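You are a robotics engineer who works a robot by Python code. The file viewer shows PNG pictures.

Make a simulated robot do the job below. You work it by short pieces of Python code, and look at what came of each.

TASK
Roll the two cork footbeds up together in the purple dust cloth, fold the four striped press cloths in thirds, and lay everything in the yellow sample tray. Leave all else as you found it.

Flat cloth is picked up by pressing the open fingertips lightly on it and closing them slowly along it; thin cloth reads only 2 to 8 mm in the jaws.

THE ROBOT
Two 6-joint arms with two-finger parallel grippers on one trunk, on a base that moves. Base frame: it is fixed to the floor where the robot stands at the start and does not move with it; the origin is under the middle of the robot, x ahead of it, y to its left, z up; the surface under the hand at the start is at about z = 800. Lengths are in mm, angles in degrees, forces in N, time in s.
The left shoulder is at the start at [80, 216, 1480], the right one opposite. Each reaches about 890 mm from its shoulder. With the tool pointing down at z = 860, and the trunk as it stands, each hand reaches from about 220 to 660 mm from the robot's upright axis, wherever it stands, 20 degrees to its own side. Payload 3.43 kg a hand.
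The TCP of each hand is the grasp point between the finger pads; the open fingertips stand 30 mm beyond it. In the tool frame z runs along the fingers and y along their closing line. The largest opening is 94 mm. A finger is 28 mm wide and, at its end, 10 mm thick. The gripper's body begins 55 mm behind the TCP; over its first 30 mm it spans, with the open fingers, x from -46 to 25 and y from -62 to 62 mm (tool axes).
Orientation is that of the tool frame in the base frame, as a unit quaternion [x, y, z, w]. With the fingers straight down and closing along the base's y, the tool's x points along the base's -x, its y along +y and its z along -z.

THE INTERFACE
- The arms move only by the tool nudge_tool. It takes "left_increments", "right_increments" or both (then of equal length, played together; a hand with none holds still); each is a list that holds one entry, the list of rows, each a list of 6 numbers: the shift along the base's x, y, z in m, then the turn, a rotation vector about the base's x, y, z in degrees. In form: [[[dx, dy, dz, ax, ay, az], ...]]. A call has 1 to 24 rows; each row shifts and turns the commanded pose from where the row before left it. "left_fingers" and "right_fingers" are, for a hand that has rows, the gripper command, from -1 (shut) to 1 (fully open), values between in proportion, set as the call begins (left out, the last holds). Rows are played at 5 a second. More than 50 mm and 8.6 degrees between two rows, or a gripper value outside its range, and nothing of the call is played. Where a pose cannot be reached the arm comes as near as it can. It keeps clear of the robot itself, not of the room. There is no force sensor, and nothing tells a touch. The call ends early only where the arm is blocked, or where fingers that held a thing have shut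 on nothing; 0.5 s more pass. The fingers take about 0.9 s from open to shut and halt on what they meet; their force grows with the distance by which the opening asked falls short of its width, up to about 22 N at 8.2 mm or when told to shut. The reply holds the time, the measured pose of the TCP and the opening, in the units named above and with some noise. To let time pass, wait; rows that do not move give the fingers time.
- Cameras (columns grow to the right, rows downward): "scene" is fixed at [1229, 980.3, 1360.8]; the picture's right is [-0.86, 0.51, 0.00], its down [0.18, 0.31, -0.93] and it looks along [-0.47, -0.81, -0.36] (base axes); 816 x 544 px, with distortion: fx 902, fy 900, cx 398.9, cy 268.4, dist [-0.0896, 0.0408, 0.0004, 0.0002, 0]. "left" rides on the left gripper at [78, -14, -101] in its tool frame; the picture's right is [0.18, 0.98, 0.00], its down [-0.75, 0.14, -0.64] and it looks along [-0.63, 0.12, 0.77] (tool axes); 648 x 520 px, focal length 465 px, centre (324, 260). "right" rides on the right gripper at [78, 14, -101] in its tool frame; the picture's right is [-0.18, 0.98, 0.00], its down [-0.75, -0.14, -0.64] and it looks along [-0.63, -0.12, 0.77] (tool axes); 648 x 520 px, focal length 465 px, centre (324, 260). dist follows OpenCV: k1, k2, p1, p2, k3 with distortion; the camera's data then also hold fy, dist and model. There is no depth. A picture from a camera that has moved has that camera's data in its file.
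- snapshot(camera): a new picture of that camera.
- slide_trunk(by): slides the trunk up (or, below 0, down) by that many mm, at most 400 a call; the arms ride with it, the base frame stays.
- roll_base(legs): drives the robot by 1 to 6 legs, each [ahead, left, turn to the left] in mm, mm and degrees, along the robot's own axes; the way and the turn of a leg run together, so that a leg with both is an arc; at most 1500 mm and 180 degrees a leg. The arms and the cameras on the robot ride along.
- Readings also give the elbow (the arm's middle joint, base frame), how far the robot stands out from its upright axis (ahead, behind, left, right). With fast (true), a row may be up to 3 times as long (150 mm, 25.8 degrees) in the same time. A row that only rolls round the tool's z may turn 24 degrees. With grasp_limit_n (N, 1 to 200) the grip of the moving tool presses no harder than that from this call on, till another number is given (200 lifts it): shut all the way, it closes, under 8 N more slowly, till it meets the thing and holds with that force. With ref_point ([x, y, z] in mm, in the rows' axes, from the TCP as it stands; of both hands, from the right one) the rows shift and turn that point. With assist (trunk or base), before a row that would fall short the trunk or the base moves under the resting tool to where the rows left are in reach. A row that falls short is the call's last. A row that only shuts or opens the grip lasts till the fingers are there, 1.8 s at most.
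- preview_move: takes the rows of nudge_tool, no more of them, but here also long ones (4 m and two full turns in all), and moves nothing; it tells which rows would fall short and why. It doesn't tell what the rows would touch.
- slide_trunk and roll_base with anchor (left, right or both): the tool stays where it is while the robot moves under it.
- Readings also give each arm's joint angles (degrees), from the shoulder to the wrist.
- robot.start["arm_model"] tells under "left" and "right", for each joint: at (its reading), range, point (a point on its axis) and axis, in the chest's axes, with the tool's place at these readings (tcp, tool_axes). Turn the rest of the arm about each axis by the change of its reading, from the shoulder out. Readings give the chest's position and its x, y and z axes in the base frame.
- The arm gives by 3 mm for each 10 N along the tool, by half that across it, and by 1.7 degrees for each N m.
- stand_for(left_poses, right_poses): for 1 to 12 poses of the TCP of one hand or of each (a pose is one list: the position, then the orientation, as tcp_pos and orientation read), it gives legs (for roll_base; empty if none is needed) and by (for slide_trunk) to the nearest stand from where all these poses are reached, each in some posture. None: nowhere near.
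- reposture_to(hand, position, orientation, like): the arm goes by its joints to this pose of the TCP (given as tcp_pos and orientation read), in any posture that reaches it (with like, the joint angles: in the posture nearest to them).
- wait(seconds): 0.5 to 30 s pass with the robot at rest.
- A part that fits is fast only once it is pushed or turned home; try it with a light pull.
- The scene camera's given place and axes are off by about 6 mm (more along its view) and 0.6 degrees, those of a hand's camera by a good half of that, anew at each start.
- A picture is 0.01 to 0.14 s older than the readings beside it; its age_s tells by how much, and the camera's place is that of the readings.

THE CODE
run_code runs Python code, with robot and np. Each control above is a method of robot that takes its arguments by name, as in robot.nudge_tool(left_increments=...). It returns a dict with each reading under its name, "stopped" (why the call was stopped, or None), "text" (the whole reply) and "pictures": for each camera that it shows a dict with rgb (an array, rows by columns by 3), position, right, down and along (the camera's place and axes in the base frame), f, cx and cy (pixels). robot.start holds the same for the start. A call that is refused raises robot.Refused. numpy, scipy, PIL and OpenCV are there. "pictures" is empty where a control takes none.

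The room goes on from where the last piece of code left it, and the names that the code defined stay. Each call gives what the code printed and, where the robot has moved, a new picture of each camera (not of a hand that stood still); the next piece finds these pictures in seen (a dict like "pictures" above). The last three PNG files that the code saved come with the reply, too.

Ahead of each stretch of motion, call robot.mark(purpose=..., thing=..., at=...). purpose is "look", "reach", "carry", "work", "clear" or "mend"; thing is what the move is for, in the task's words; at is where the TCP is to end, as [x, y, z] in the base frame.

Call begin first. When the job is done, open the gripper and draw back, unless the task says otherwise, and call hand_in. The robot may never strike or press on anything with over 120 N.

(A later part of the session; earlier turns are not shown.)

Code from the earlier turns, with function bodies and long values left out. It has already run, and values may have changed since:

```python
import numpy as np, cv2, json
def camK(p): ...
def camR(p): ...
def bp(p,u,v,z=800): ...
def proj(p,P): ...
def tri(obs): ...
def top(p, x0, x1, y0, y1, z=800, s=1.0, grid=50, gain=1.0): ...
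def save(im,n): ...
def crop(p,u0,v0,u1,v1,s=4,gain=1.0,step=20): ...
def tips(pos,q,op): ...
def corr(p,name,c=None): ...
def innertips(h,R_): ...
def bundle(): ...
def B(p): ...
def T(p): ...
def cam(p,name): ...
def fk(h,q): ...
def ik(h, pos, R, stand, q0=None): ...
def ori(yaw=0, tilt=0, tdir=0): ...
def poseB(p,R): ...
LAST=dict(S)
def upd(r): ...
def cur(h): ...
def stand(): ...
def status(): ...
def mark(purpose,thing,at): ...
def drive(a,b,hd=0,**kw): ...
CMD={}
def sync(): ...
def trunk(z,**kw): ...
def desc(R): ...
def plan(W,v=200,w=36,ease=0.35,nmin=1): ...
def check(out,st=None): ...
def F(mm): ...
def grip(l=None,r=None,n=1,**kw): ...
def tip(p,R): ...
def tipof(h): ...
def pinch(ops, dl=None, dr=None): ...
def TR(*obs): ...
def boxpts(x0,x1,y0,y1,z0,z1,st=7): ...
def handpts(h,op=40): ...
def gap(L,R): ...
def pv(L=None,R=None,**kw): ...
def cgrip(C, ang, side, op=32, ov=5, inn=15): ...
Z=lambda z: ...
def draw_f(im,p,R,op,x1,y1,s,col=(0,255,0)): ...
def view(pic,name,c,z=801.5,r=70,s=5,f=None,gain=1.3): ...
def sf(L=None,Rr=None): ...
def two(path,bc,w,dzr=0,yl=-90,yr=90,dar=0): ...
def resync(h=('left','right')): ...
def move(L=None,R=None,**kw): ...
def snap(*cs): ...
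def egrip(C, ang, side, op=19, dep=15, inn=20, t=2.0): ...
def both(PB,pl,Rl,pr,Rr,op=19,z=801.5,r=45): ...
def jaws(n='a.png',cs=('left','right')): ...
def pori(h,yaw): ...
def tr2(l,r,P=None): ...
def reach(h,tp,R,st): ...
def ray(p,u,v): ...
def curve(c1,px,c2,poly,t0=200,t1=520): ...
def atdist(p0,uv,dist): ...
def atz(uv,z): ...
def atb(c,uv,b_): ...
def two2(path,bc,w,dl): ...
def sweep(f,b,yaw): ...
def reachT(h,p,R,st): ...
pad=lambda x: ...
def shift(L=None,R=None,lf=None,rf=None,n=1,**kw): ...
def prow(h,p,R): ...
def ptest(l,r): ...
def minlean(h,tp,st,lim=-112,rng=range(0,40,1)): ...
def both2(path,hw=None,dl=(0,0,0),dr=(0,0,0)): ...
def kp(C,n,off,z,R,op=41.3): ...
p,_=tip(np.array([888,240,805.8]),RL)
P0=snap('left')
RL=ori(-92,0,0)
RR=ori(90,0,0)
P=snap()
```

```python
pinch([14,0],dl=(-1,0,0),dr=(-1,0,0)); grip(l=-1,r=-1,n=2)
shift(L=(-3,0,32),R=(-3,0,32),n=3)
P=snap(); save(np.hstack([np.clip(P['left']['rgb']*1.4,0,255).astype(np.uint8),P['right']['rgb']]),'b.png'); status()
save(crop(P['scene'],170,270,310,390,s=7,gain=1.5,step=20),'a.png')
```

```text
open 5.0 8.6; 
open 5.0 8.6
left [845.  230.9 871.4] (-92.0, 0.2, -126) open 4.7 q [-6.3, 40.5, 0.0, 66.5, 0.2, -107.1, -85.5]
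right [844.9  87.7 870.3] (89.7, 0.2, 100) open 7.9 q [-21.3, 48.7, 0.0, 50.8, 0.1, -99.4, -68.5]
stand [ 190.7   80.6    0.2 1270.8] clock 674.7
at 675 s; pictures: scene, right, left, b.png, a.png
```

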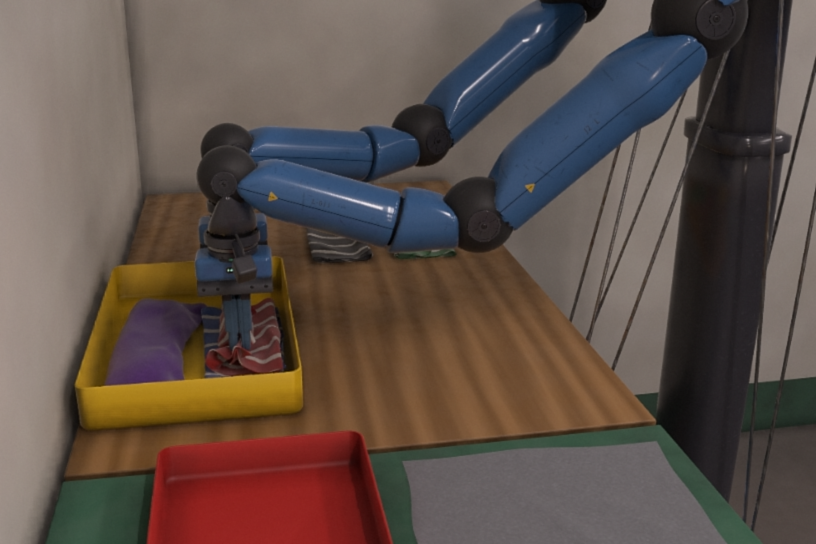

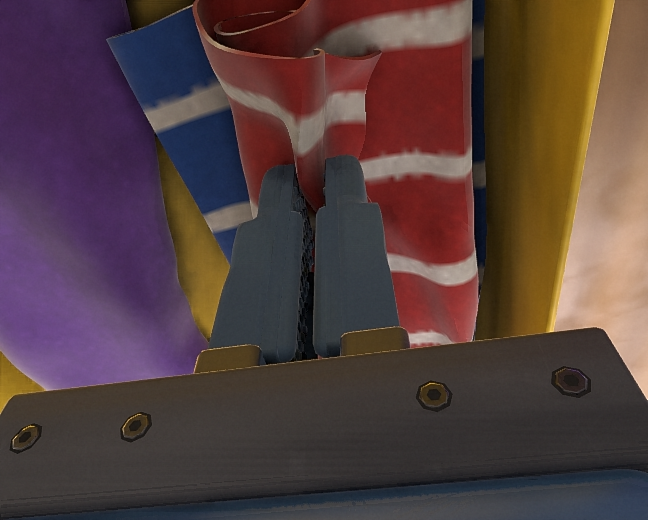

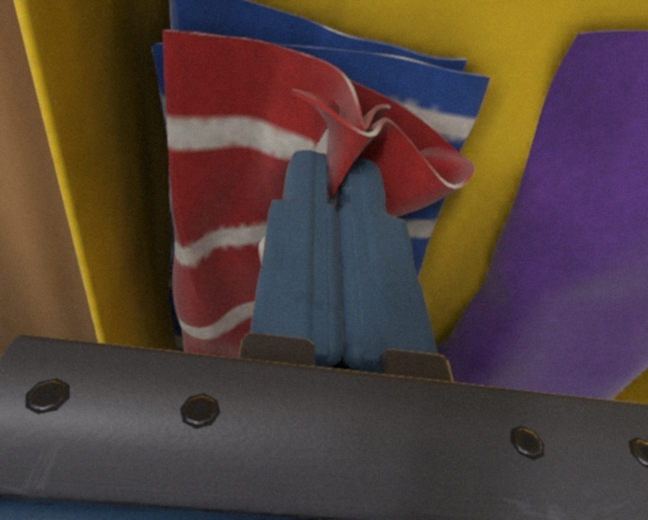

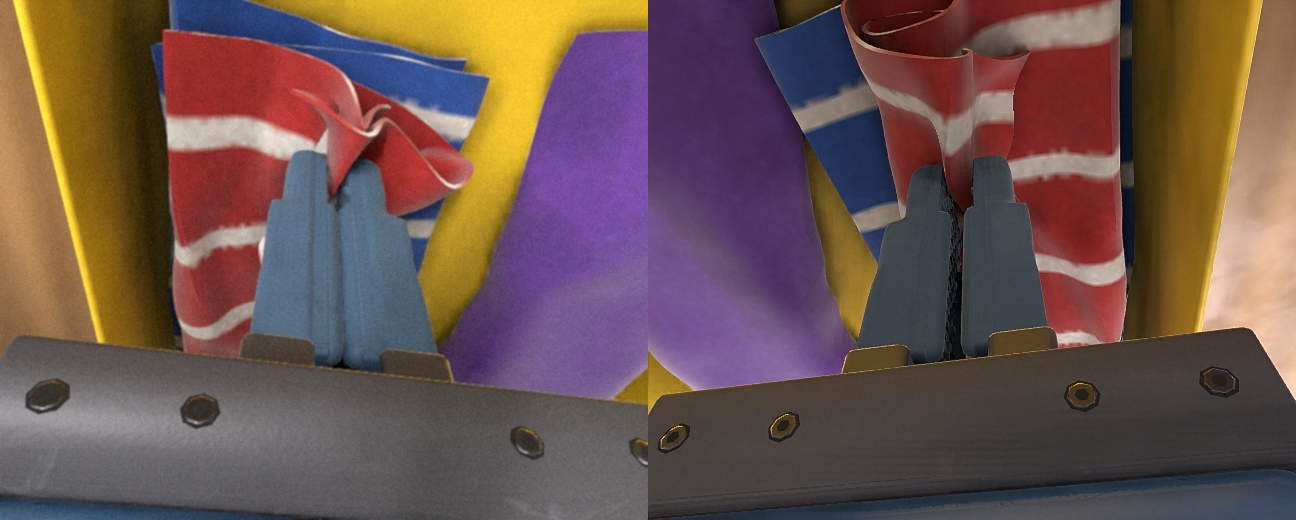

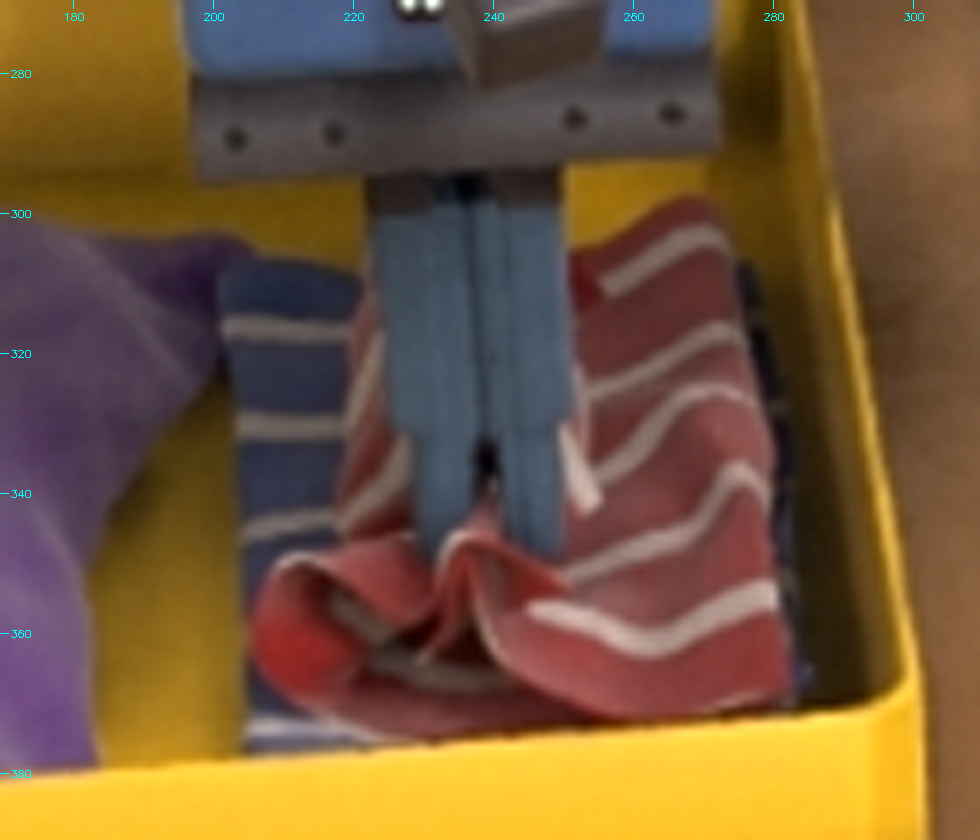

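```python
mark('mend','red press cloth',(610,155,835))
trunk(1375)
HW=71
W=both2([(835,159,965,7),(800,159,980,11),(740,158,980,17),(670,156,962,19),(600,155,925,17),(578,155,900,13)])
pv(**W,v=150)
move(**W,v=150); status()
P=snap(); save(crop(P['scene'],380,200,560,380,s=5,gain=1.5,step=20),'a.png')
```

```text
rows 13 gaps [41, 41, 41, 42, 42, 42, 42, 41, 41, 42, 42, 41, 42, 41] 41
min b {'left': 175, 'right': -18}
every row is in reach
left at [570.6 226.2 931. ] err [-0.6  0.2  1.8] (-89.9, 13.2, -1) open 4.3
right at [570.8  83.7 930. ] err [-0.5 -0.3  0.8] (90.2, 12.8, 1) open 8.3
left [570.6 226.2 931. ] (-89.9, 13.2, -1) open 4.3 q [-15.4, -11.3, 0.0, 129.7, -3.6, -105.5, -75.8]
right [570.8  83.7 930. ] (90.2, 12.8, 1) open 8.3 q [-40.6, 0.2, 0.0, 118.0, -8.6, -108.0, -53.0]
stand [ 190.7   80.6    0.2 1375.1] clock 681.1
at 681 s; pictures: scene, right, left, a.png
```

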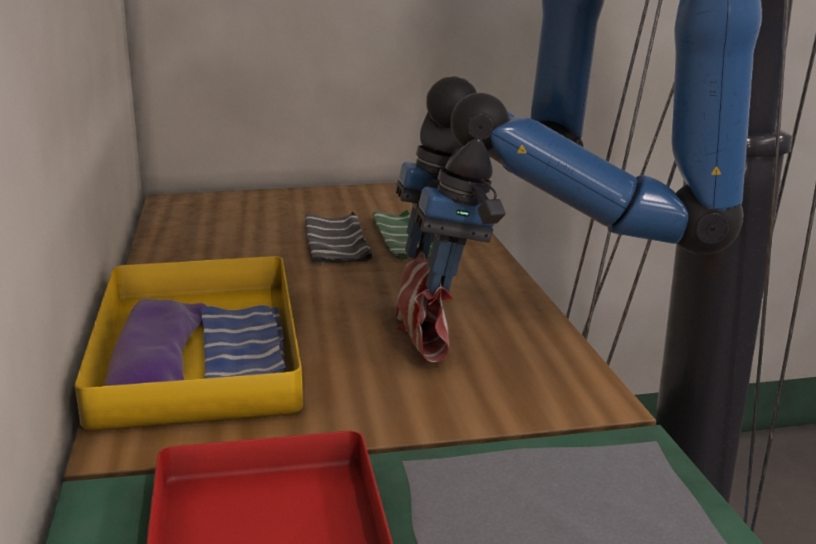

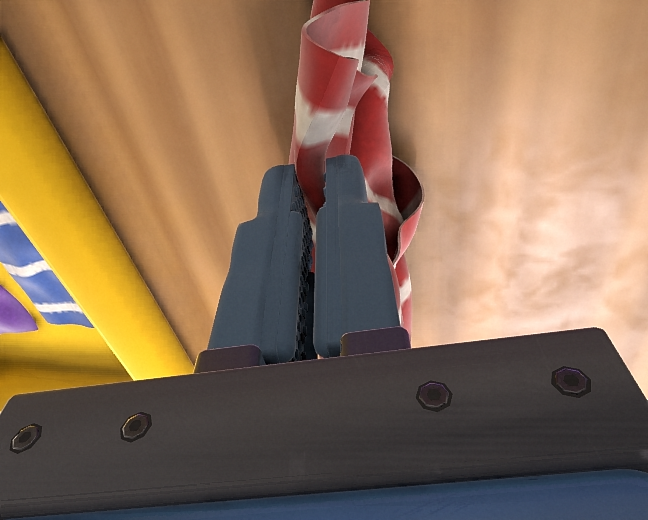

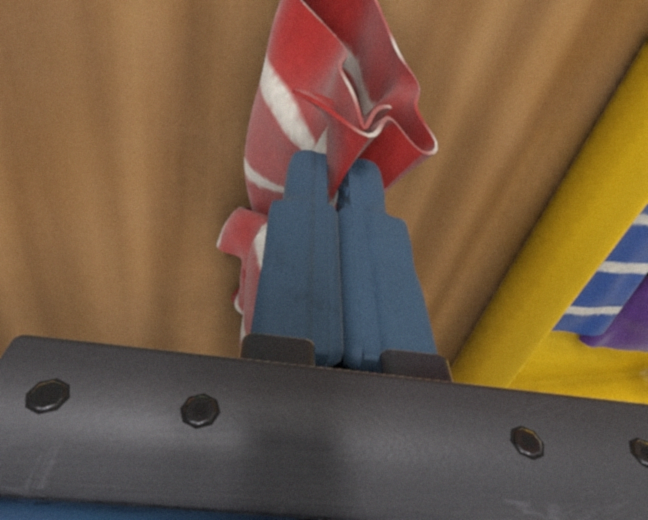

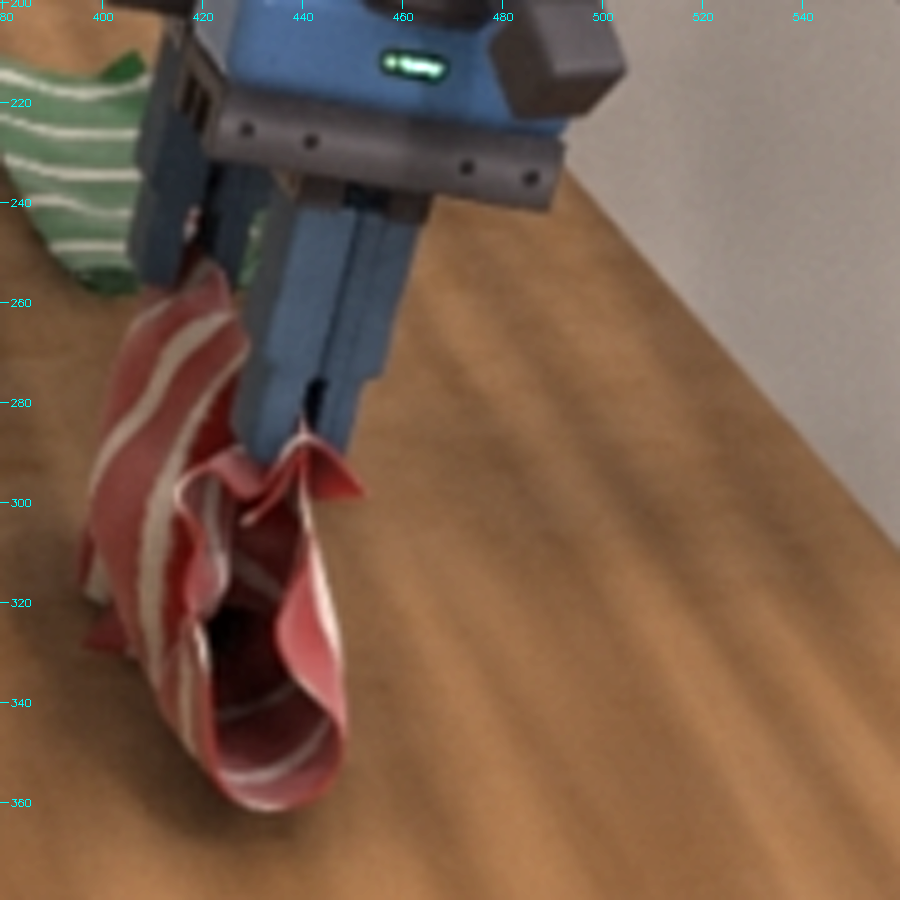

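```python
save(crop(P['right'],230,0,470,360,s=3,gain=1.25),'b.png')
save(crop(P['left'],170,0,470,360,s=3,gain=1.6),'c.png')
acc=np.mean([robot.snapshot(camera='scene')['pictures']['scene']['rgb'].astype(float) for i in range(6)],0)
S=dict(P['scene']); S['rgb']=acc.astype(np.uint8)
save(crop(S,380,245,470,370,s=9,gain=1.8,step=10),'a.png')
sc=cam(S,'scene'); print(bp(sc,397,329,801).round(1),bp(sc,395,315,801).round(1),bp(sc,434,361,801).round(1))
```

```text
[613.4 125.5 801. ] [607.3  74.  801. ] [581.9 238.9 801. ]
at 681 s; pictures: b.png, c.png, a.png
```

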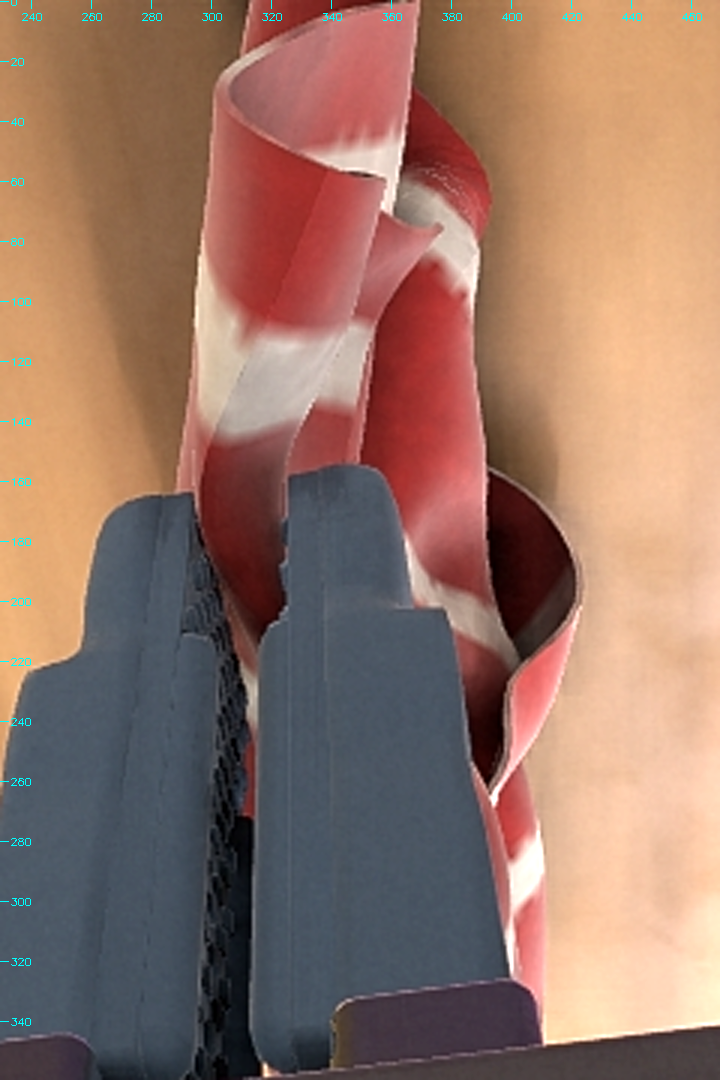

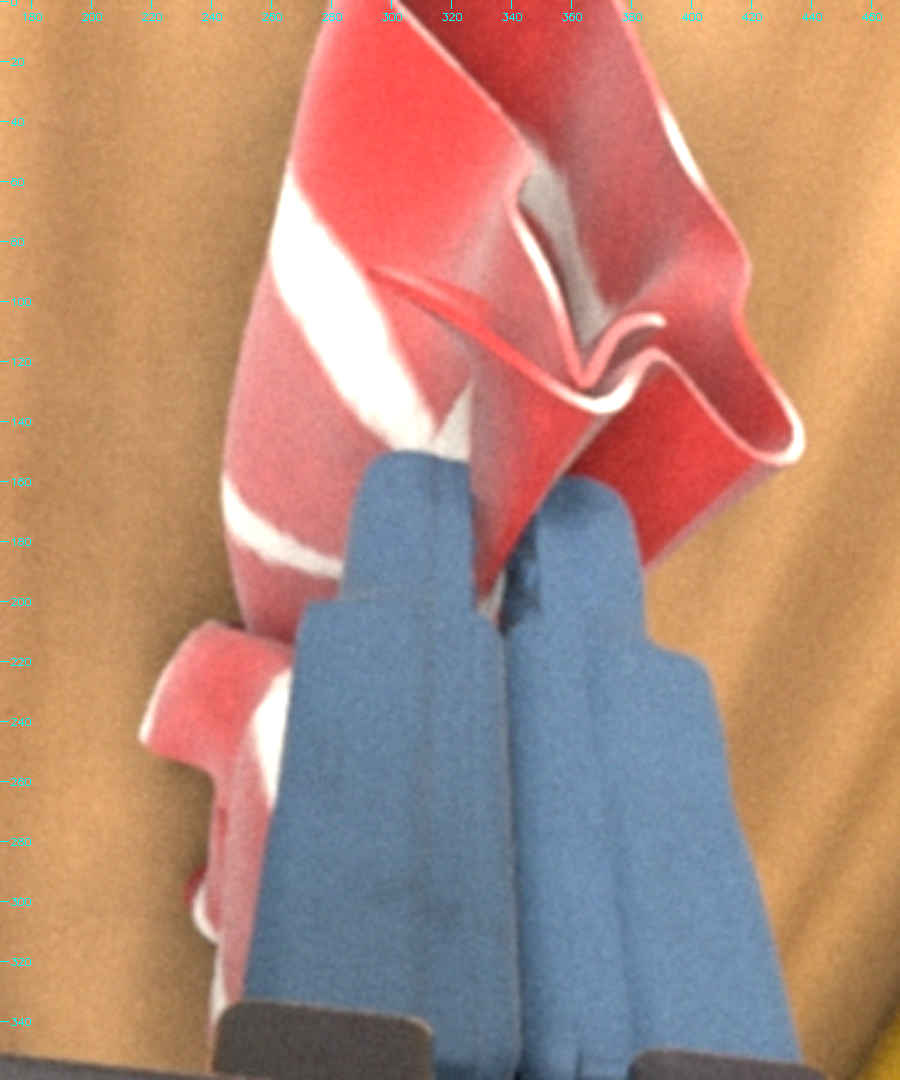

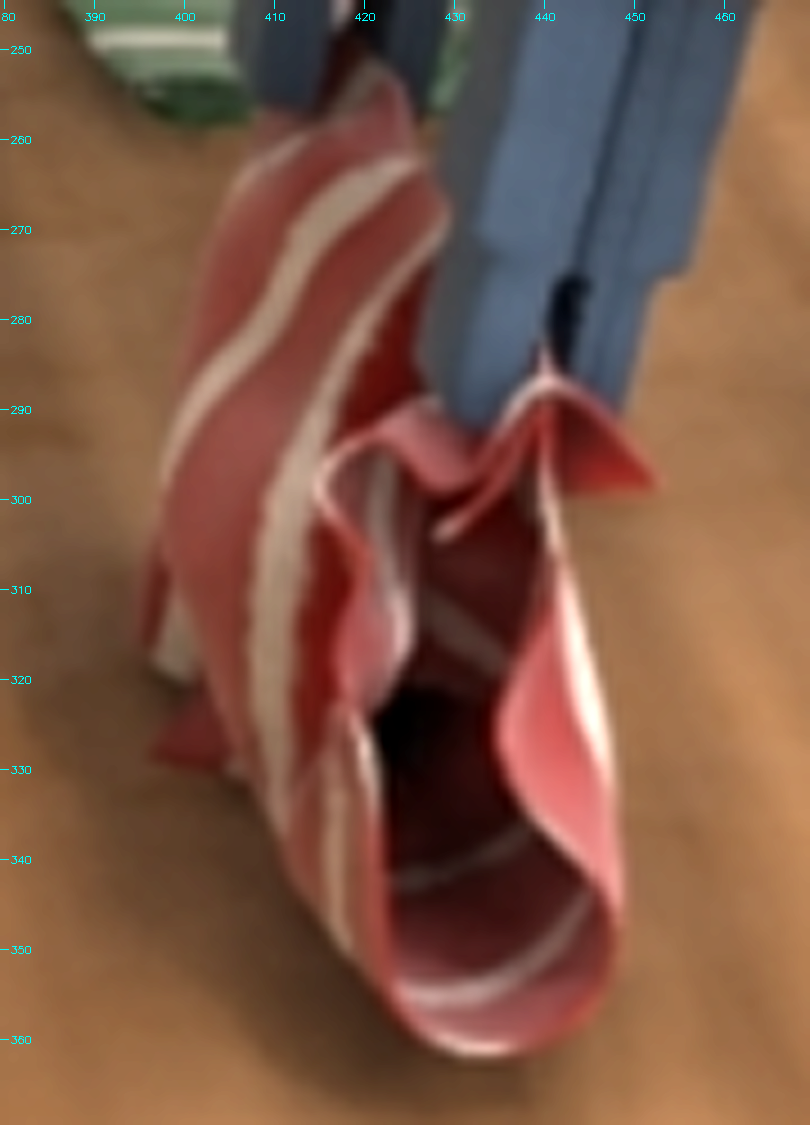

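```python
HW=76.5
W=both2([(555,155,875,11),(520,155,843,8),(490,155,822,5),(465,155,814,2)])
pv(**W,v=100)
```

```text
rows 9 gaps [41, 44, 50, 53, 52, 53, 52, 53, 53, 53] 53
min b {'left': 175, 'right': -23}
every row is in reach
at 681 s; pictures: scene
```

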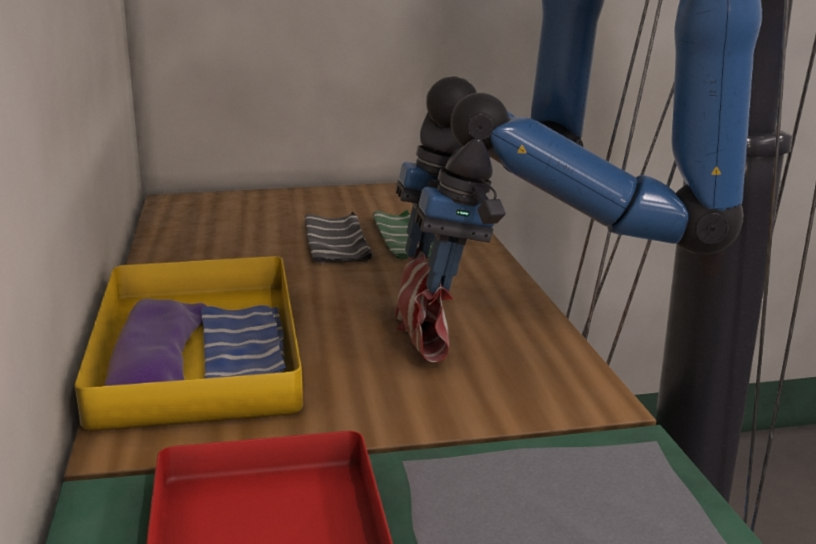

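```python
move(**W,v=100); status()
P=snap(); save(crop(P['scene'],370,260,590,400,s=5,gain=1.5,step=20),'a.png')
save(np.hstack([view(P,'left',(510,220),z=803,r=100,s=3.5,gain=1.3),view(P,'right',(510,90),z=803,r=100,s=3.5,gain=1.1)]),'c.png')
```

```text
left at [462.7 231.1 846.2] err [-1.3 -0.4  2.2] (-89.8, 2.3, -2) open 4.3
right at [463.2  78.  844.3] err [-0.8 -0.5  0.3] (90.2, 2.2, -1) open 7.9
left [462.7 231.1 846.2] (-89.8, 2.3, -2) open 4.3 q [-19.3, -25.8, 0.0, 125.7, -0.7, -97.7, -70.6]
right [463.2  78.  844.3] (90.2, 2.2, -1) open 7.9 q [-49.1, -11.4, 0.0, 114.6, -1.7, -101.8, -41.4]
stand [ 190.6   80.6    0.2 1375.1] clock 683.6
at 684 s; pictures: scene, right, left, a.png, c.png
```

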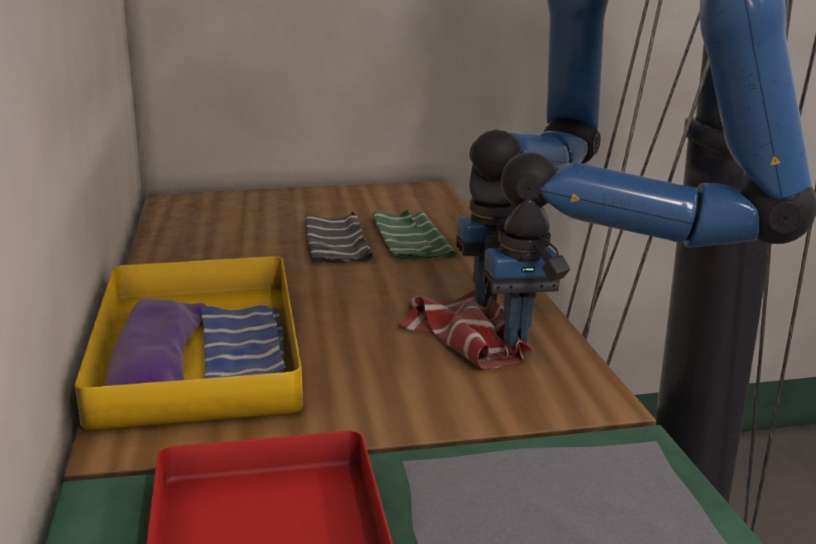

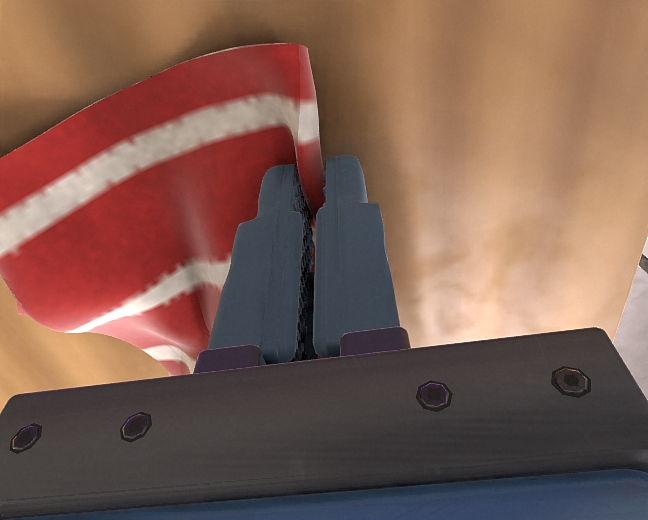

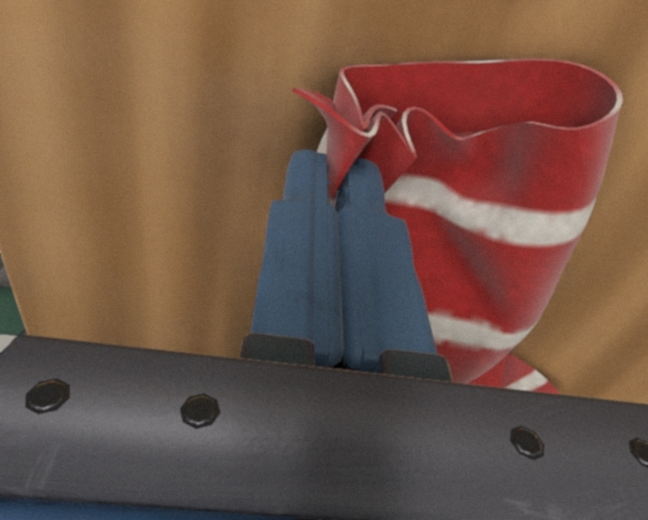

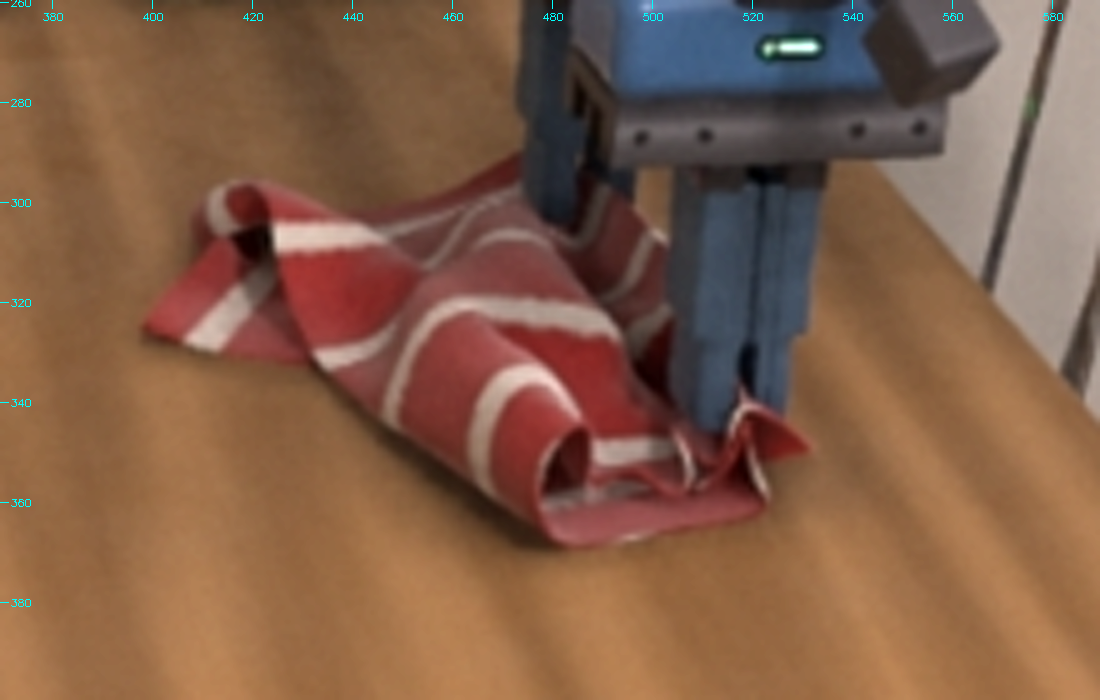

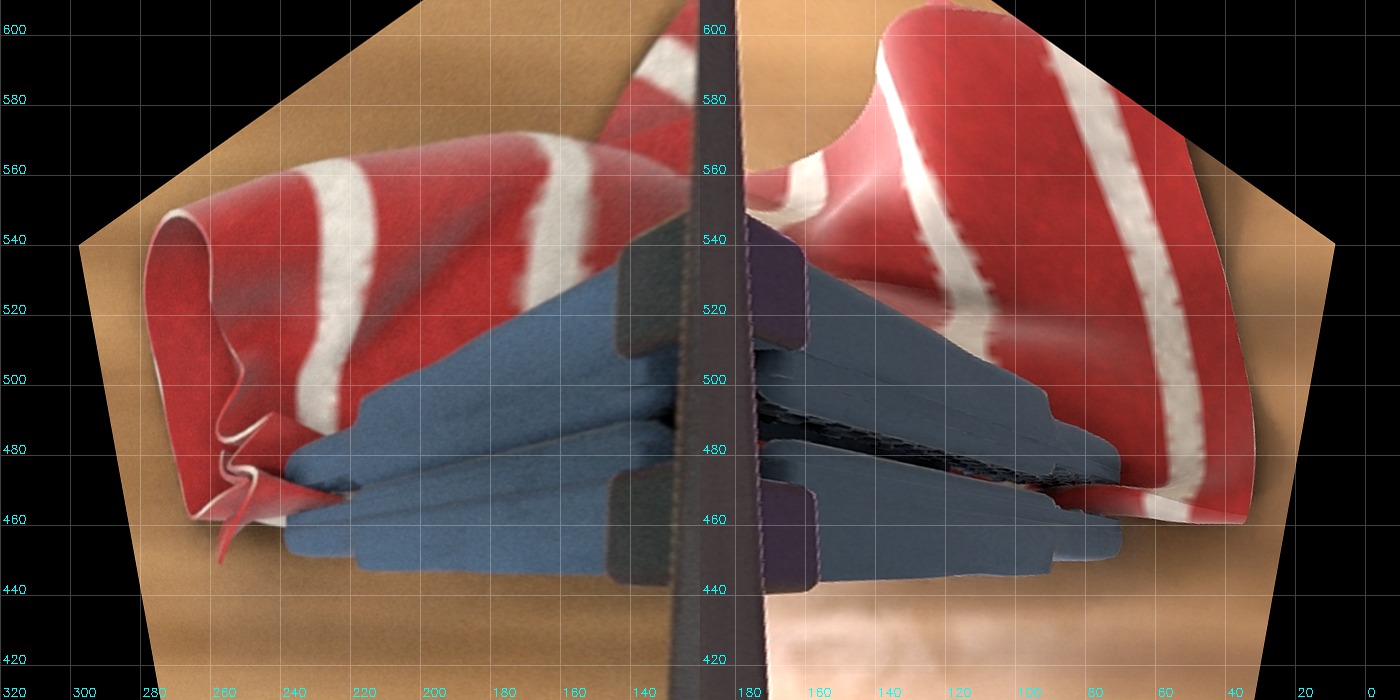

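```python
RL=ori(-90,0,0); RR=ori(90,0,0)
move(L=[((462,231.5,834),RL)],R=[((462,78.5,833),RR)],v=50,nmin=2)
for o0,o1 in zip((5,17,29),(17,29,41.5)):
    k=(o1-o0)/2
    shift(L=(-k,0,0),R=(-k,0,0),lf=F(o1),rf=F(o1),n=2); print(o1,(cur('left')[0]-CMD['left'][0]).round(1),(cur('right')[0]-CMD['right'][0]).round(1))
P0=snap()
move(L=[((447,231,852),RL),((470,229,872),RL),((505,226,875),RL)],R=[((447,78.5,852),RR),((468,79,872),RR),((498,80,875),RR)],v=110,nmin=4)
P=snap(); save(crop(P['scene'],370,260,590,400,s=5,gain=1.5,step=20),'a.png')
save(np.hstack([view(P0,'left',(480,220),z=803,r=100,s=3.5,gain=1.3),view(P0,'right',(480,90),z=803,r=100,s=3.5,gain=1.1)]),'b.png')
save(np.hstack([view(P,'left',(500,220),z=803,r=100,s=3.5,gain=1.3),view(P,'right',(500,90),z=803,r=100,s=3.5,gain=1.1)]),'c.png'); status()
```

```text
left at [460.7 231.  839. ] err [-1.3 -0.5  5. ] (-89.9, 0.3, -8) open 4.7
right at [461.   78.1 834.2] err [-1.  -0.4  1.2] (90.1, 0.4, -17) open 8.3
17 [-1.3 -0.3  1.9] [-0.6 -0.7  0.6]
29 [-0.3 -0.8  2.5] [-0.1 -0.5  0.6]
41.5 [-0.8 -0.4  2.1] [-0.4  0.   0.2]
left at [504.  225.3 876.8] err [-1.  -0.7  1.8] (-89.8, 0.3, 28) open 41.8
right at [498.2  79.6 876. ] err [ 0.2 -0.4  1. ] (90.1, 0.2, -170) open 41.4
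left [504.  225.3 876.8] (-89.8, 0.3, 28) open 41.8 q [-16.9, -16.9, 0.0, 125.2, -0.1, -108.1, -72.9]
right [498.2  79.6 876. ] (90.1, 0.2, -170) open 41.4 q [-43.3, -5.6, 0.0, 114.9, 0.1, -109.5, -46.8]
stand [ 190.6   80.6    0.2 1375.1] clock 689.0
at 689 s; pictures: scene, right, left, a.png, b.png, c.png
```

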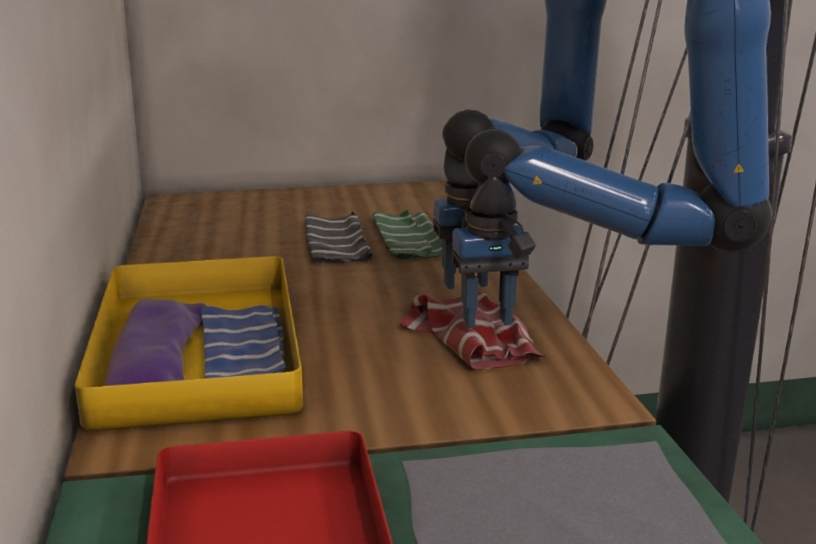

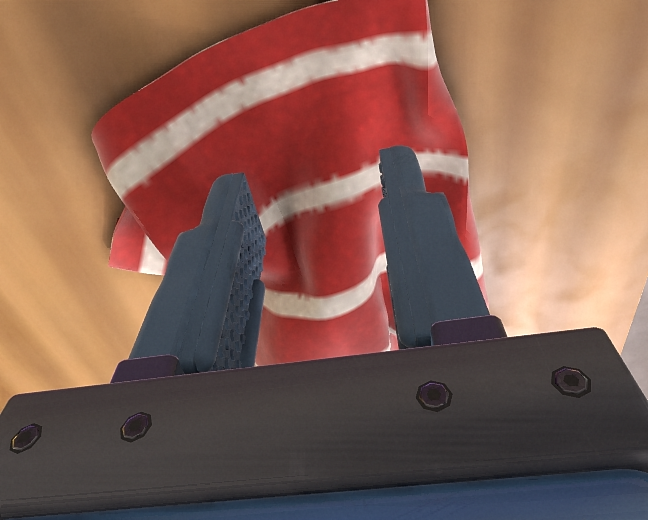

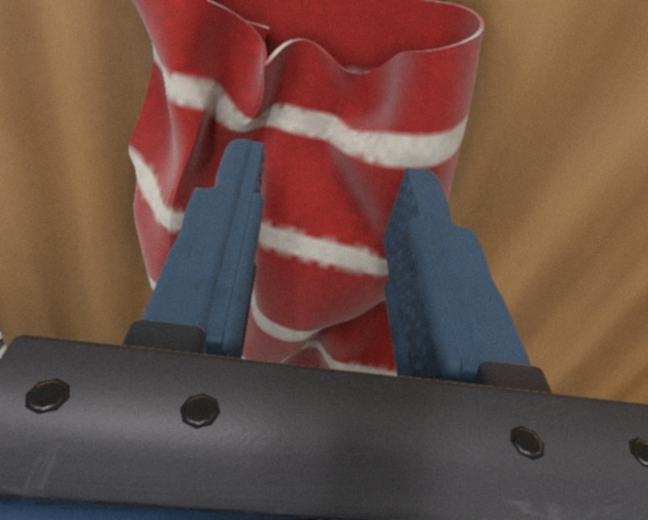

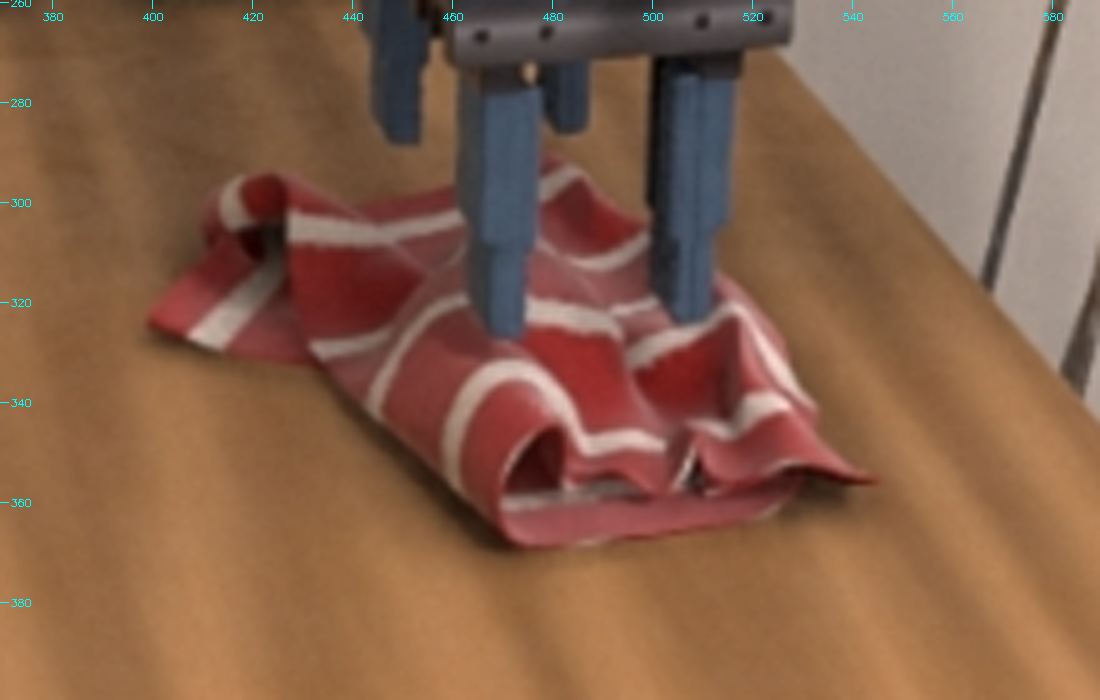

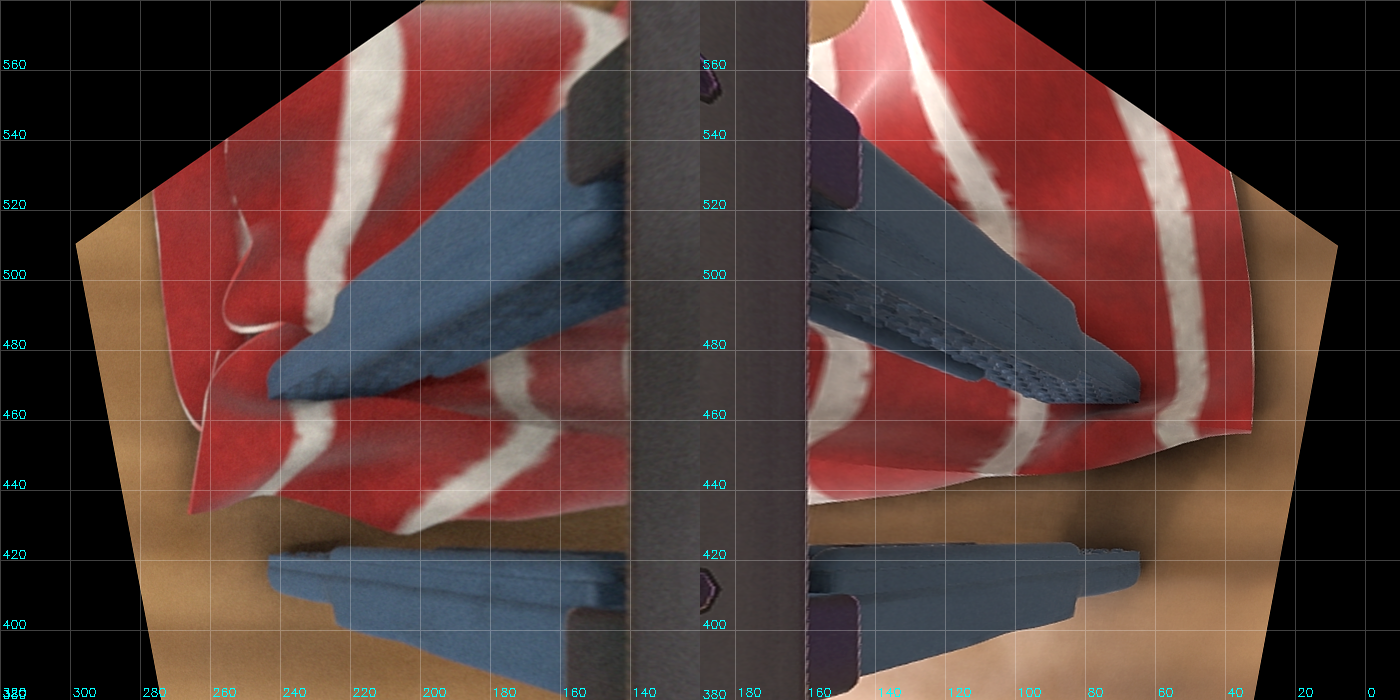

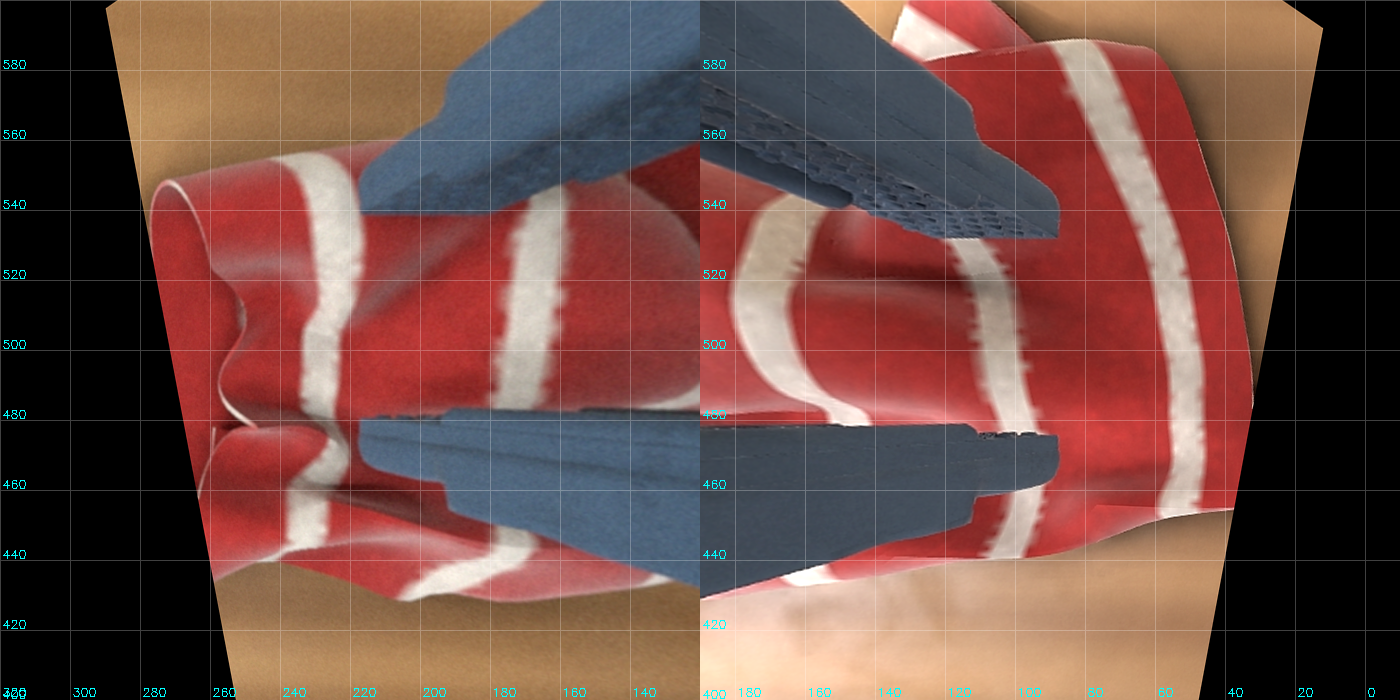

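```python
mark('reach','red press cloth',(500,147,830))
RR=ori(90,1.0,180)
move(L=[((506,216,858),RL),((504,214,840),RL),((499.5,213,833),RL),((499.5,213,830.4),RL)],R=[((501,79,858),RR),((501.5,79,840),RR),((501.5,79,833),RR),((501.5,79,829.8),RR)],lf=F(34),rf=F(39),v=60,nmin=5)
P=snap(); save(crop(P['scene'],370,260,590,400,s=5,gain=1.5,step=20),'a.png')
save(np.hstack([view(P,'left',(495,220),z=803,r=80,s=4.4,gain=1.3),view(P,'right',(495,85),z=803,r=80,s=4.4,gain=1.1)]),'c.png'); status()
```

```text
left at [498.9 212.5 832.5] err [-0.6 -0.5  2.1] (-89.8, 0.3, 10) open 33.5
right at [501.1  78.4 832. ] err [-0.4 -0.6  2.2] (90.1, 0.8, 172) open 38.2
left [498.9 212.5 832.5] (-89.8, 0.3, 10) open 33.5 q [-20.1, -18.0, 0.0, 117.9, -0.1, -99.7, -69.7]
right [501.1  78.4 832. ] (90.1, 0.8, 172) open 38.2 q [-42.5, -6.2, 0.0, 107.5, 0.5, -101.8, -47.6]
stand [ 190.1   80.4    0.2 1375.3] clock 690.4
at 691 s; pictures: scene, right, left, a.png, c.png
```

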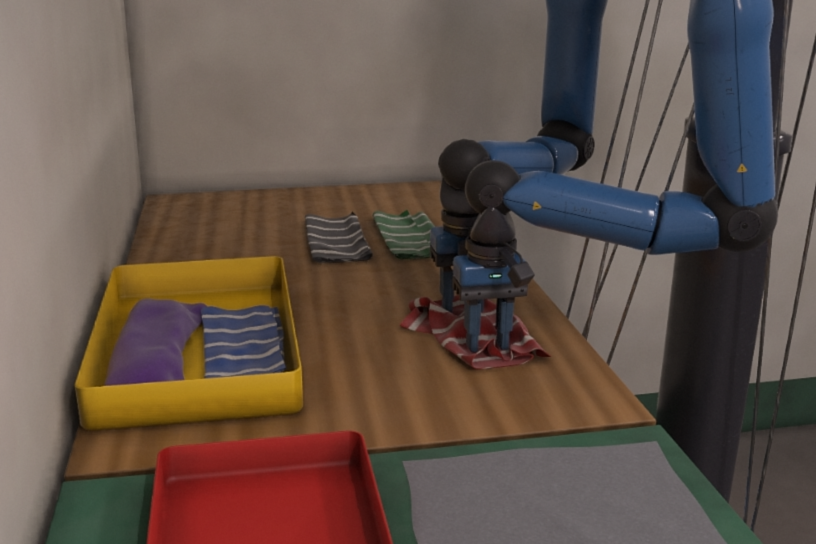

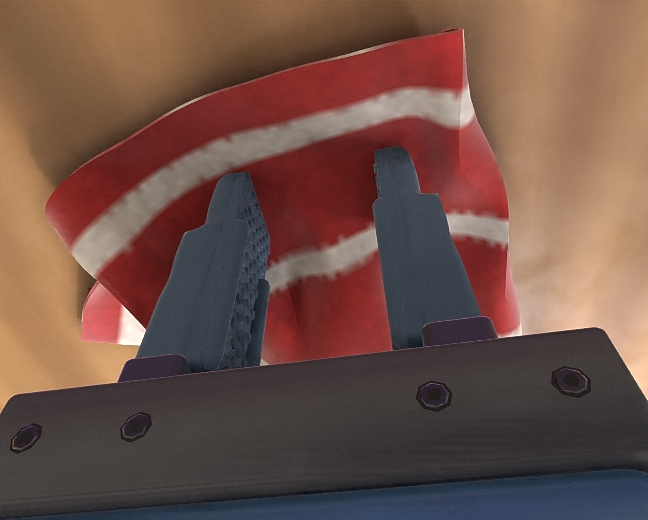

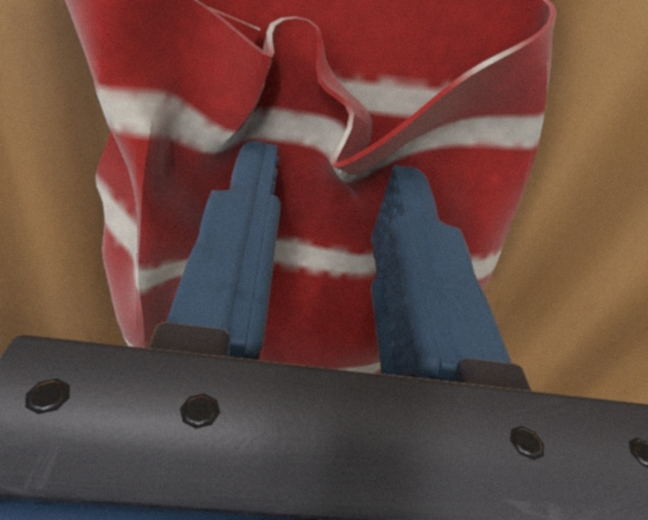

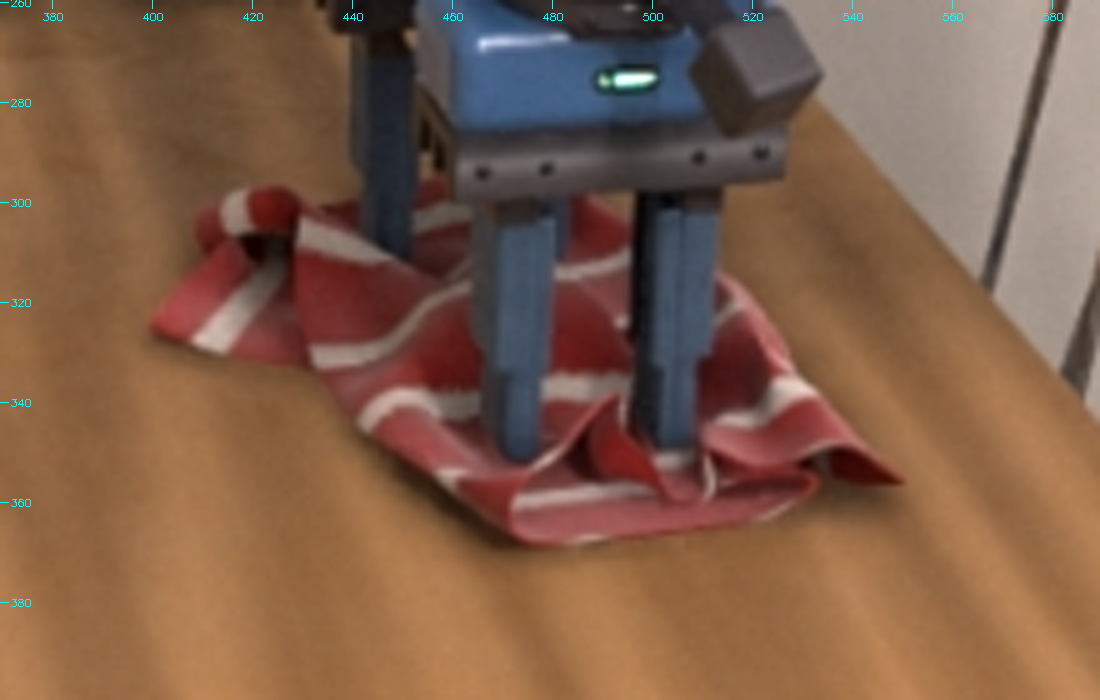

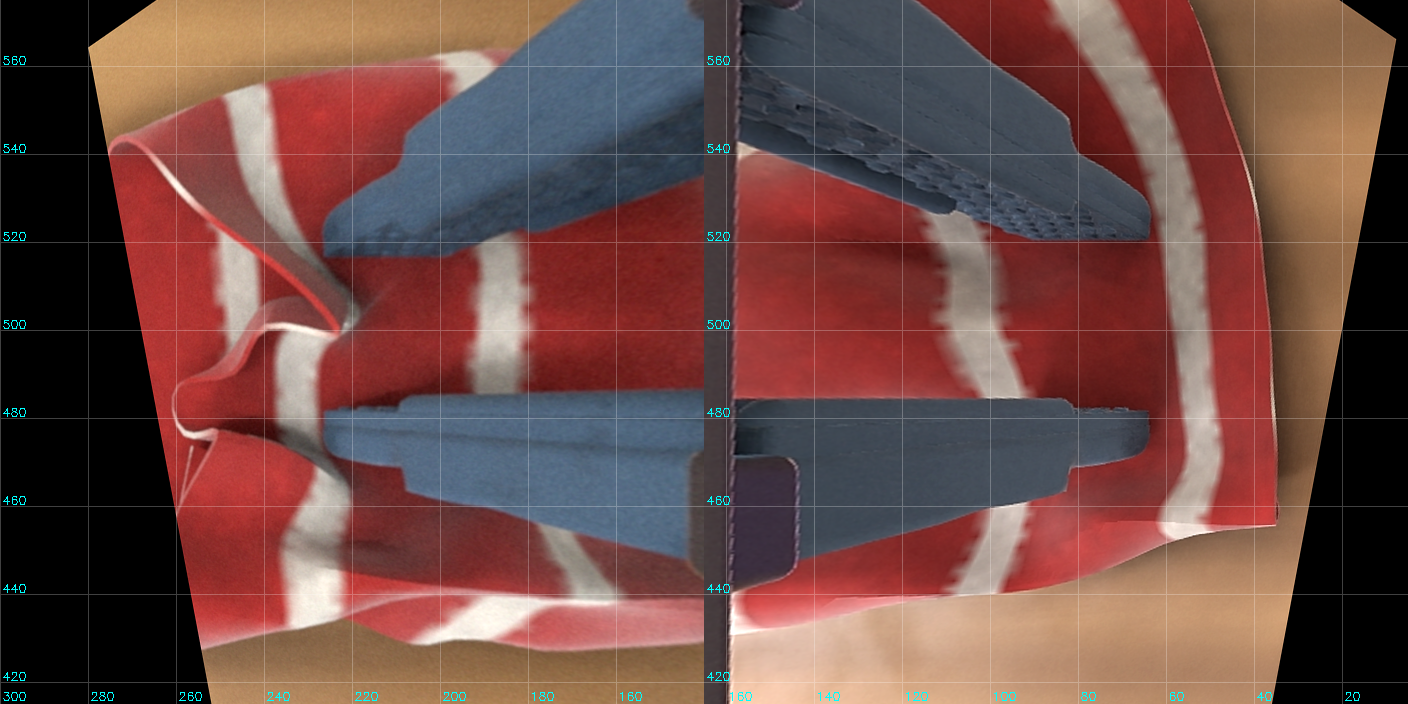

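```python
for ol,orr in((26,30),(19,21),(12,13)):
    shift(L=(0,0,0),R=(0,0,0),lf=F(ol),rf=F(orr),n=2); print(LAST['left_opening'],LAST['right_opening'])
grip(l=-1,r=-1,n=4)
P=snap(); save(np.hstack([np.clip(P['left']['rgb']*1.4,0,255).astype(np.uint8),P['right']['rgb']]),'b.png')
st=(190.5,80.6,0.2,1375.2)
for tp in [(520,850),(560,900),(600,950),(640,1000),(680,1040),(730,1070),(790,1070),(800,1010),(850,960),(900,905),(850,860),(810,820)]:
    l=minlean('left',(tp[0],222,tp[1]),st); r=minlean('right',(tp[0],78,tp[1]),st)
    print(tp,l and (l[0],np.round(l[1])),r and (r[0],np.round(r[1])))
```

```text
26.6 28.4
17.3 21.6
11.2 11.9
open 2.5 3.6
(520, 850) (0, array([ -17,  -14,  123,    0, -109,  -73])) (0, array([ -40,   -3,  113,    0, -110,  -49]))
(560, 900) (8, array([ -16,  -10,  129,   -2, -111,  -75])) (10, array([ -40,   -1,  120,   -7, -111,  -52]))
(600, 950) (17, array([ -16,   -6,  134,   -5, -111,  -77])) (19, array([ -40,    2,  124,  -13, -111,  -56]))
(640, 1000) (25, array([ -16,   -1,  136,   -7, -111,  -78])) (26, array([ -38,    7,  126,  -17, -111,  -61]))
(680, 1040) (31, array([ -15,    5,  136,   -8, -111,  -80])) (31, array([ -36,   13,  125,  -19, -111,  -65]))
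(730, 1070) (33, array([ -13,   14,  130,   -7, -111,  -82])) (32, array([ -32,   21,  119,  -18, -111,  -68]))
(790, 1070) (29, array([ -11,   24,  116,   -5, -111,  -83])) (26, array([ -27,   31,  104,  -12, -111,  -70]))
(800, 1010) (17, array([  -9,   27,  102,   -3, -111,  -82])) (13, array([ -24,   34,   89,   -6, -111,  -68]))
(850, 960) (0, array([  -8,   42,   65,    0, -108,  -83])) (0, array([ -20,   49,   53,    0, -102,  -70]))
(900, 905) (0, array([ -7,  56,  29,   0, -85, -83])) (6, array([-19,  61,  18,  -2, -74, -70]))
(850, 860) (0, array([ -8,  41,  49,   0, -91, -83])) (0, array([-20,  52,  28,   0, -81, -70]))
(810, 820) (0, array([ -8,  33,  57,   0, -90, -82])) (0, array([-21,  42,  42,   0, -83, -68]))
at 700 s; pictures: scene, right, left, b.png
```

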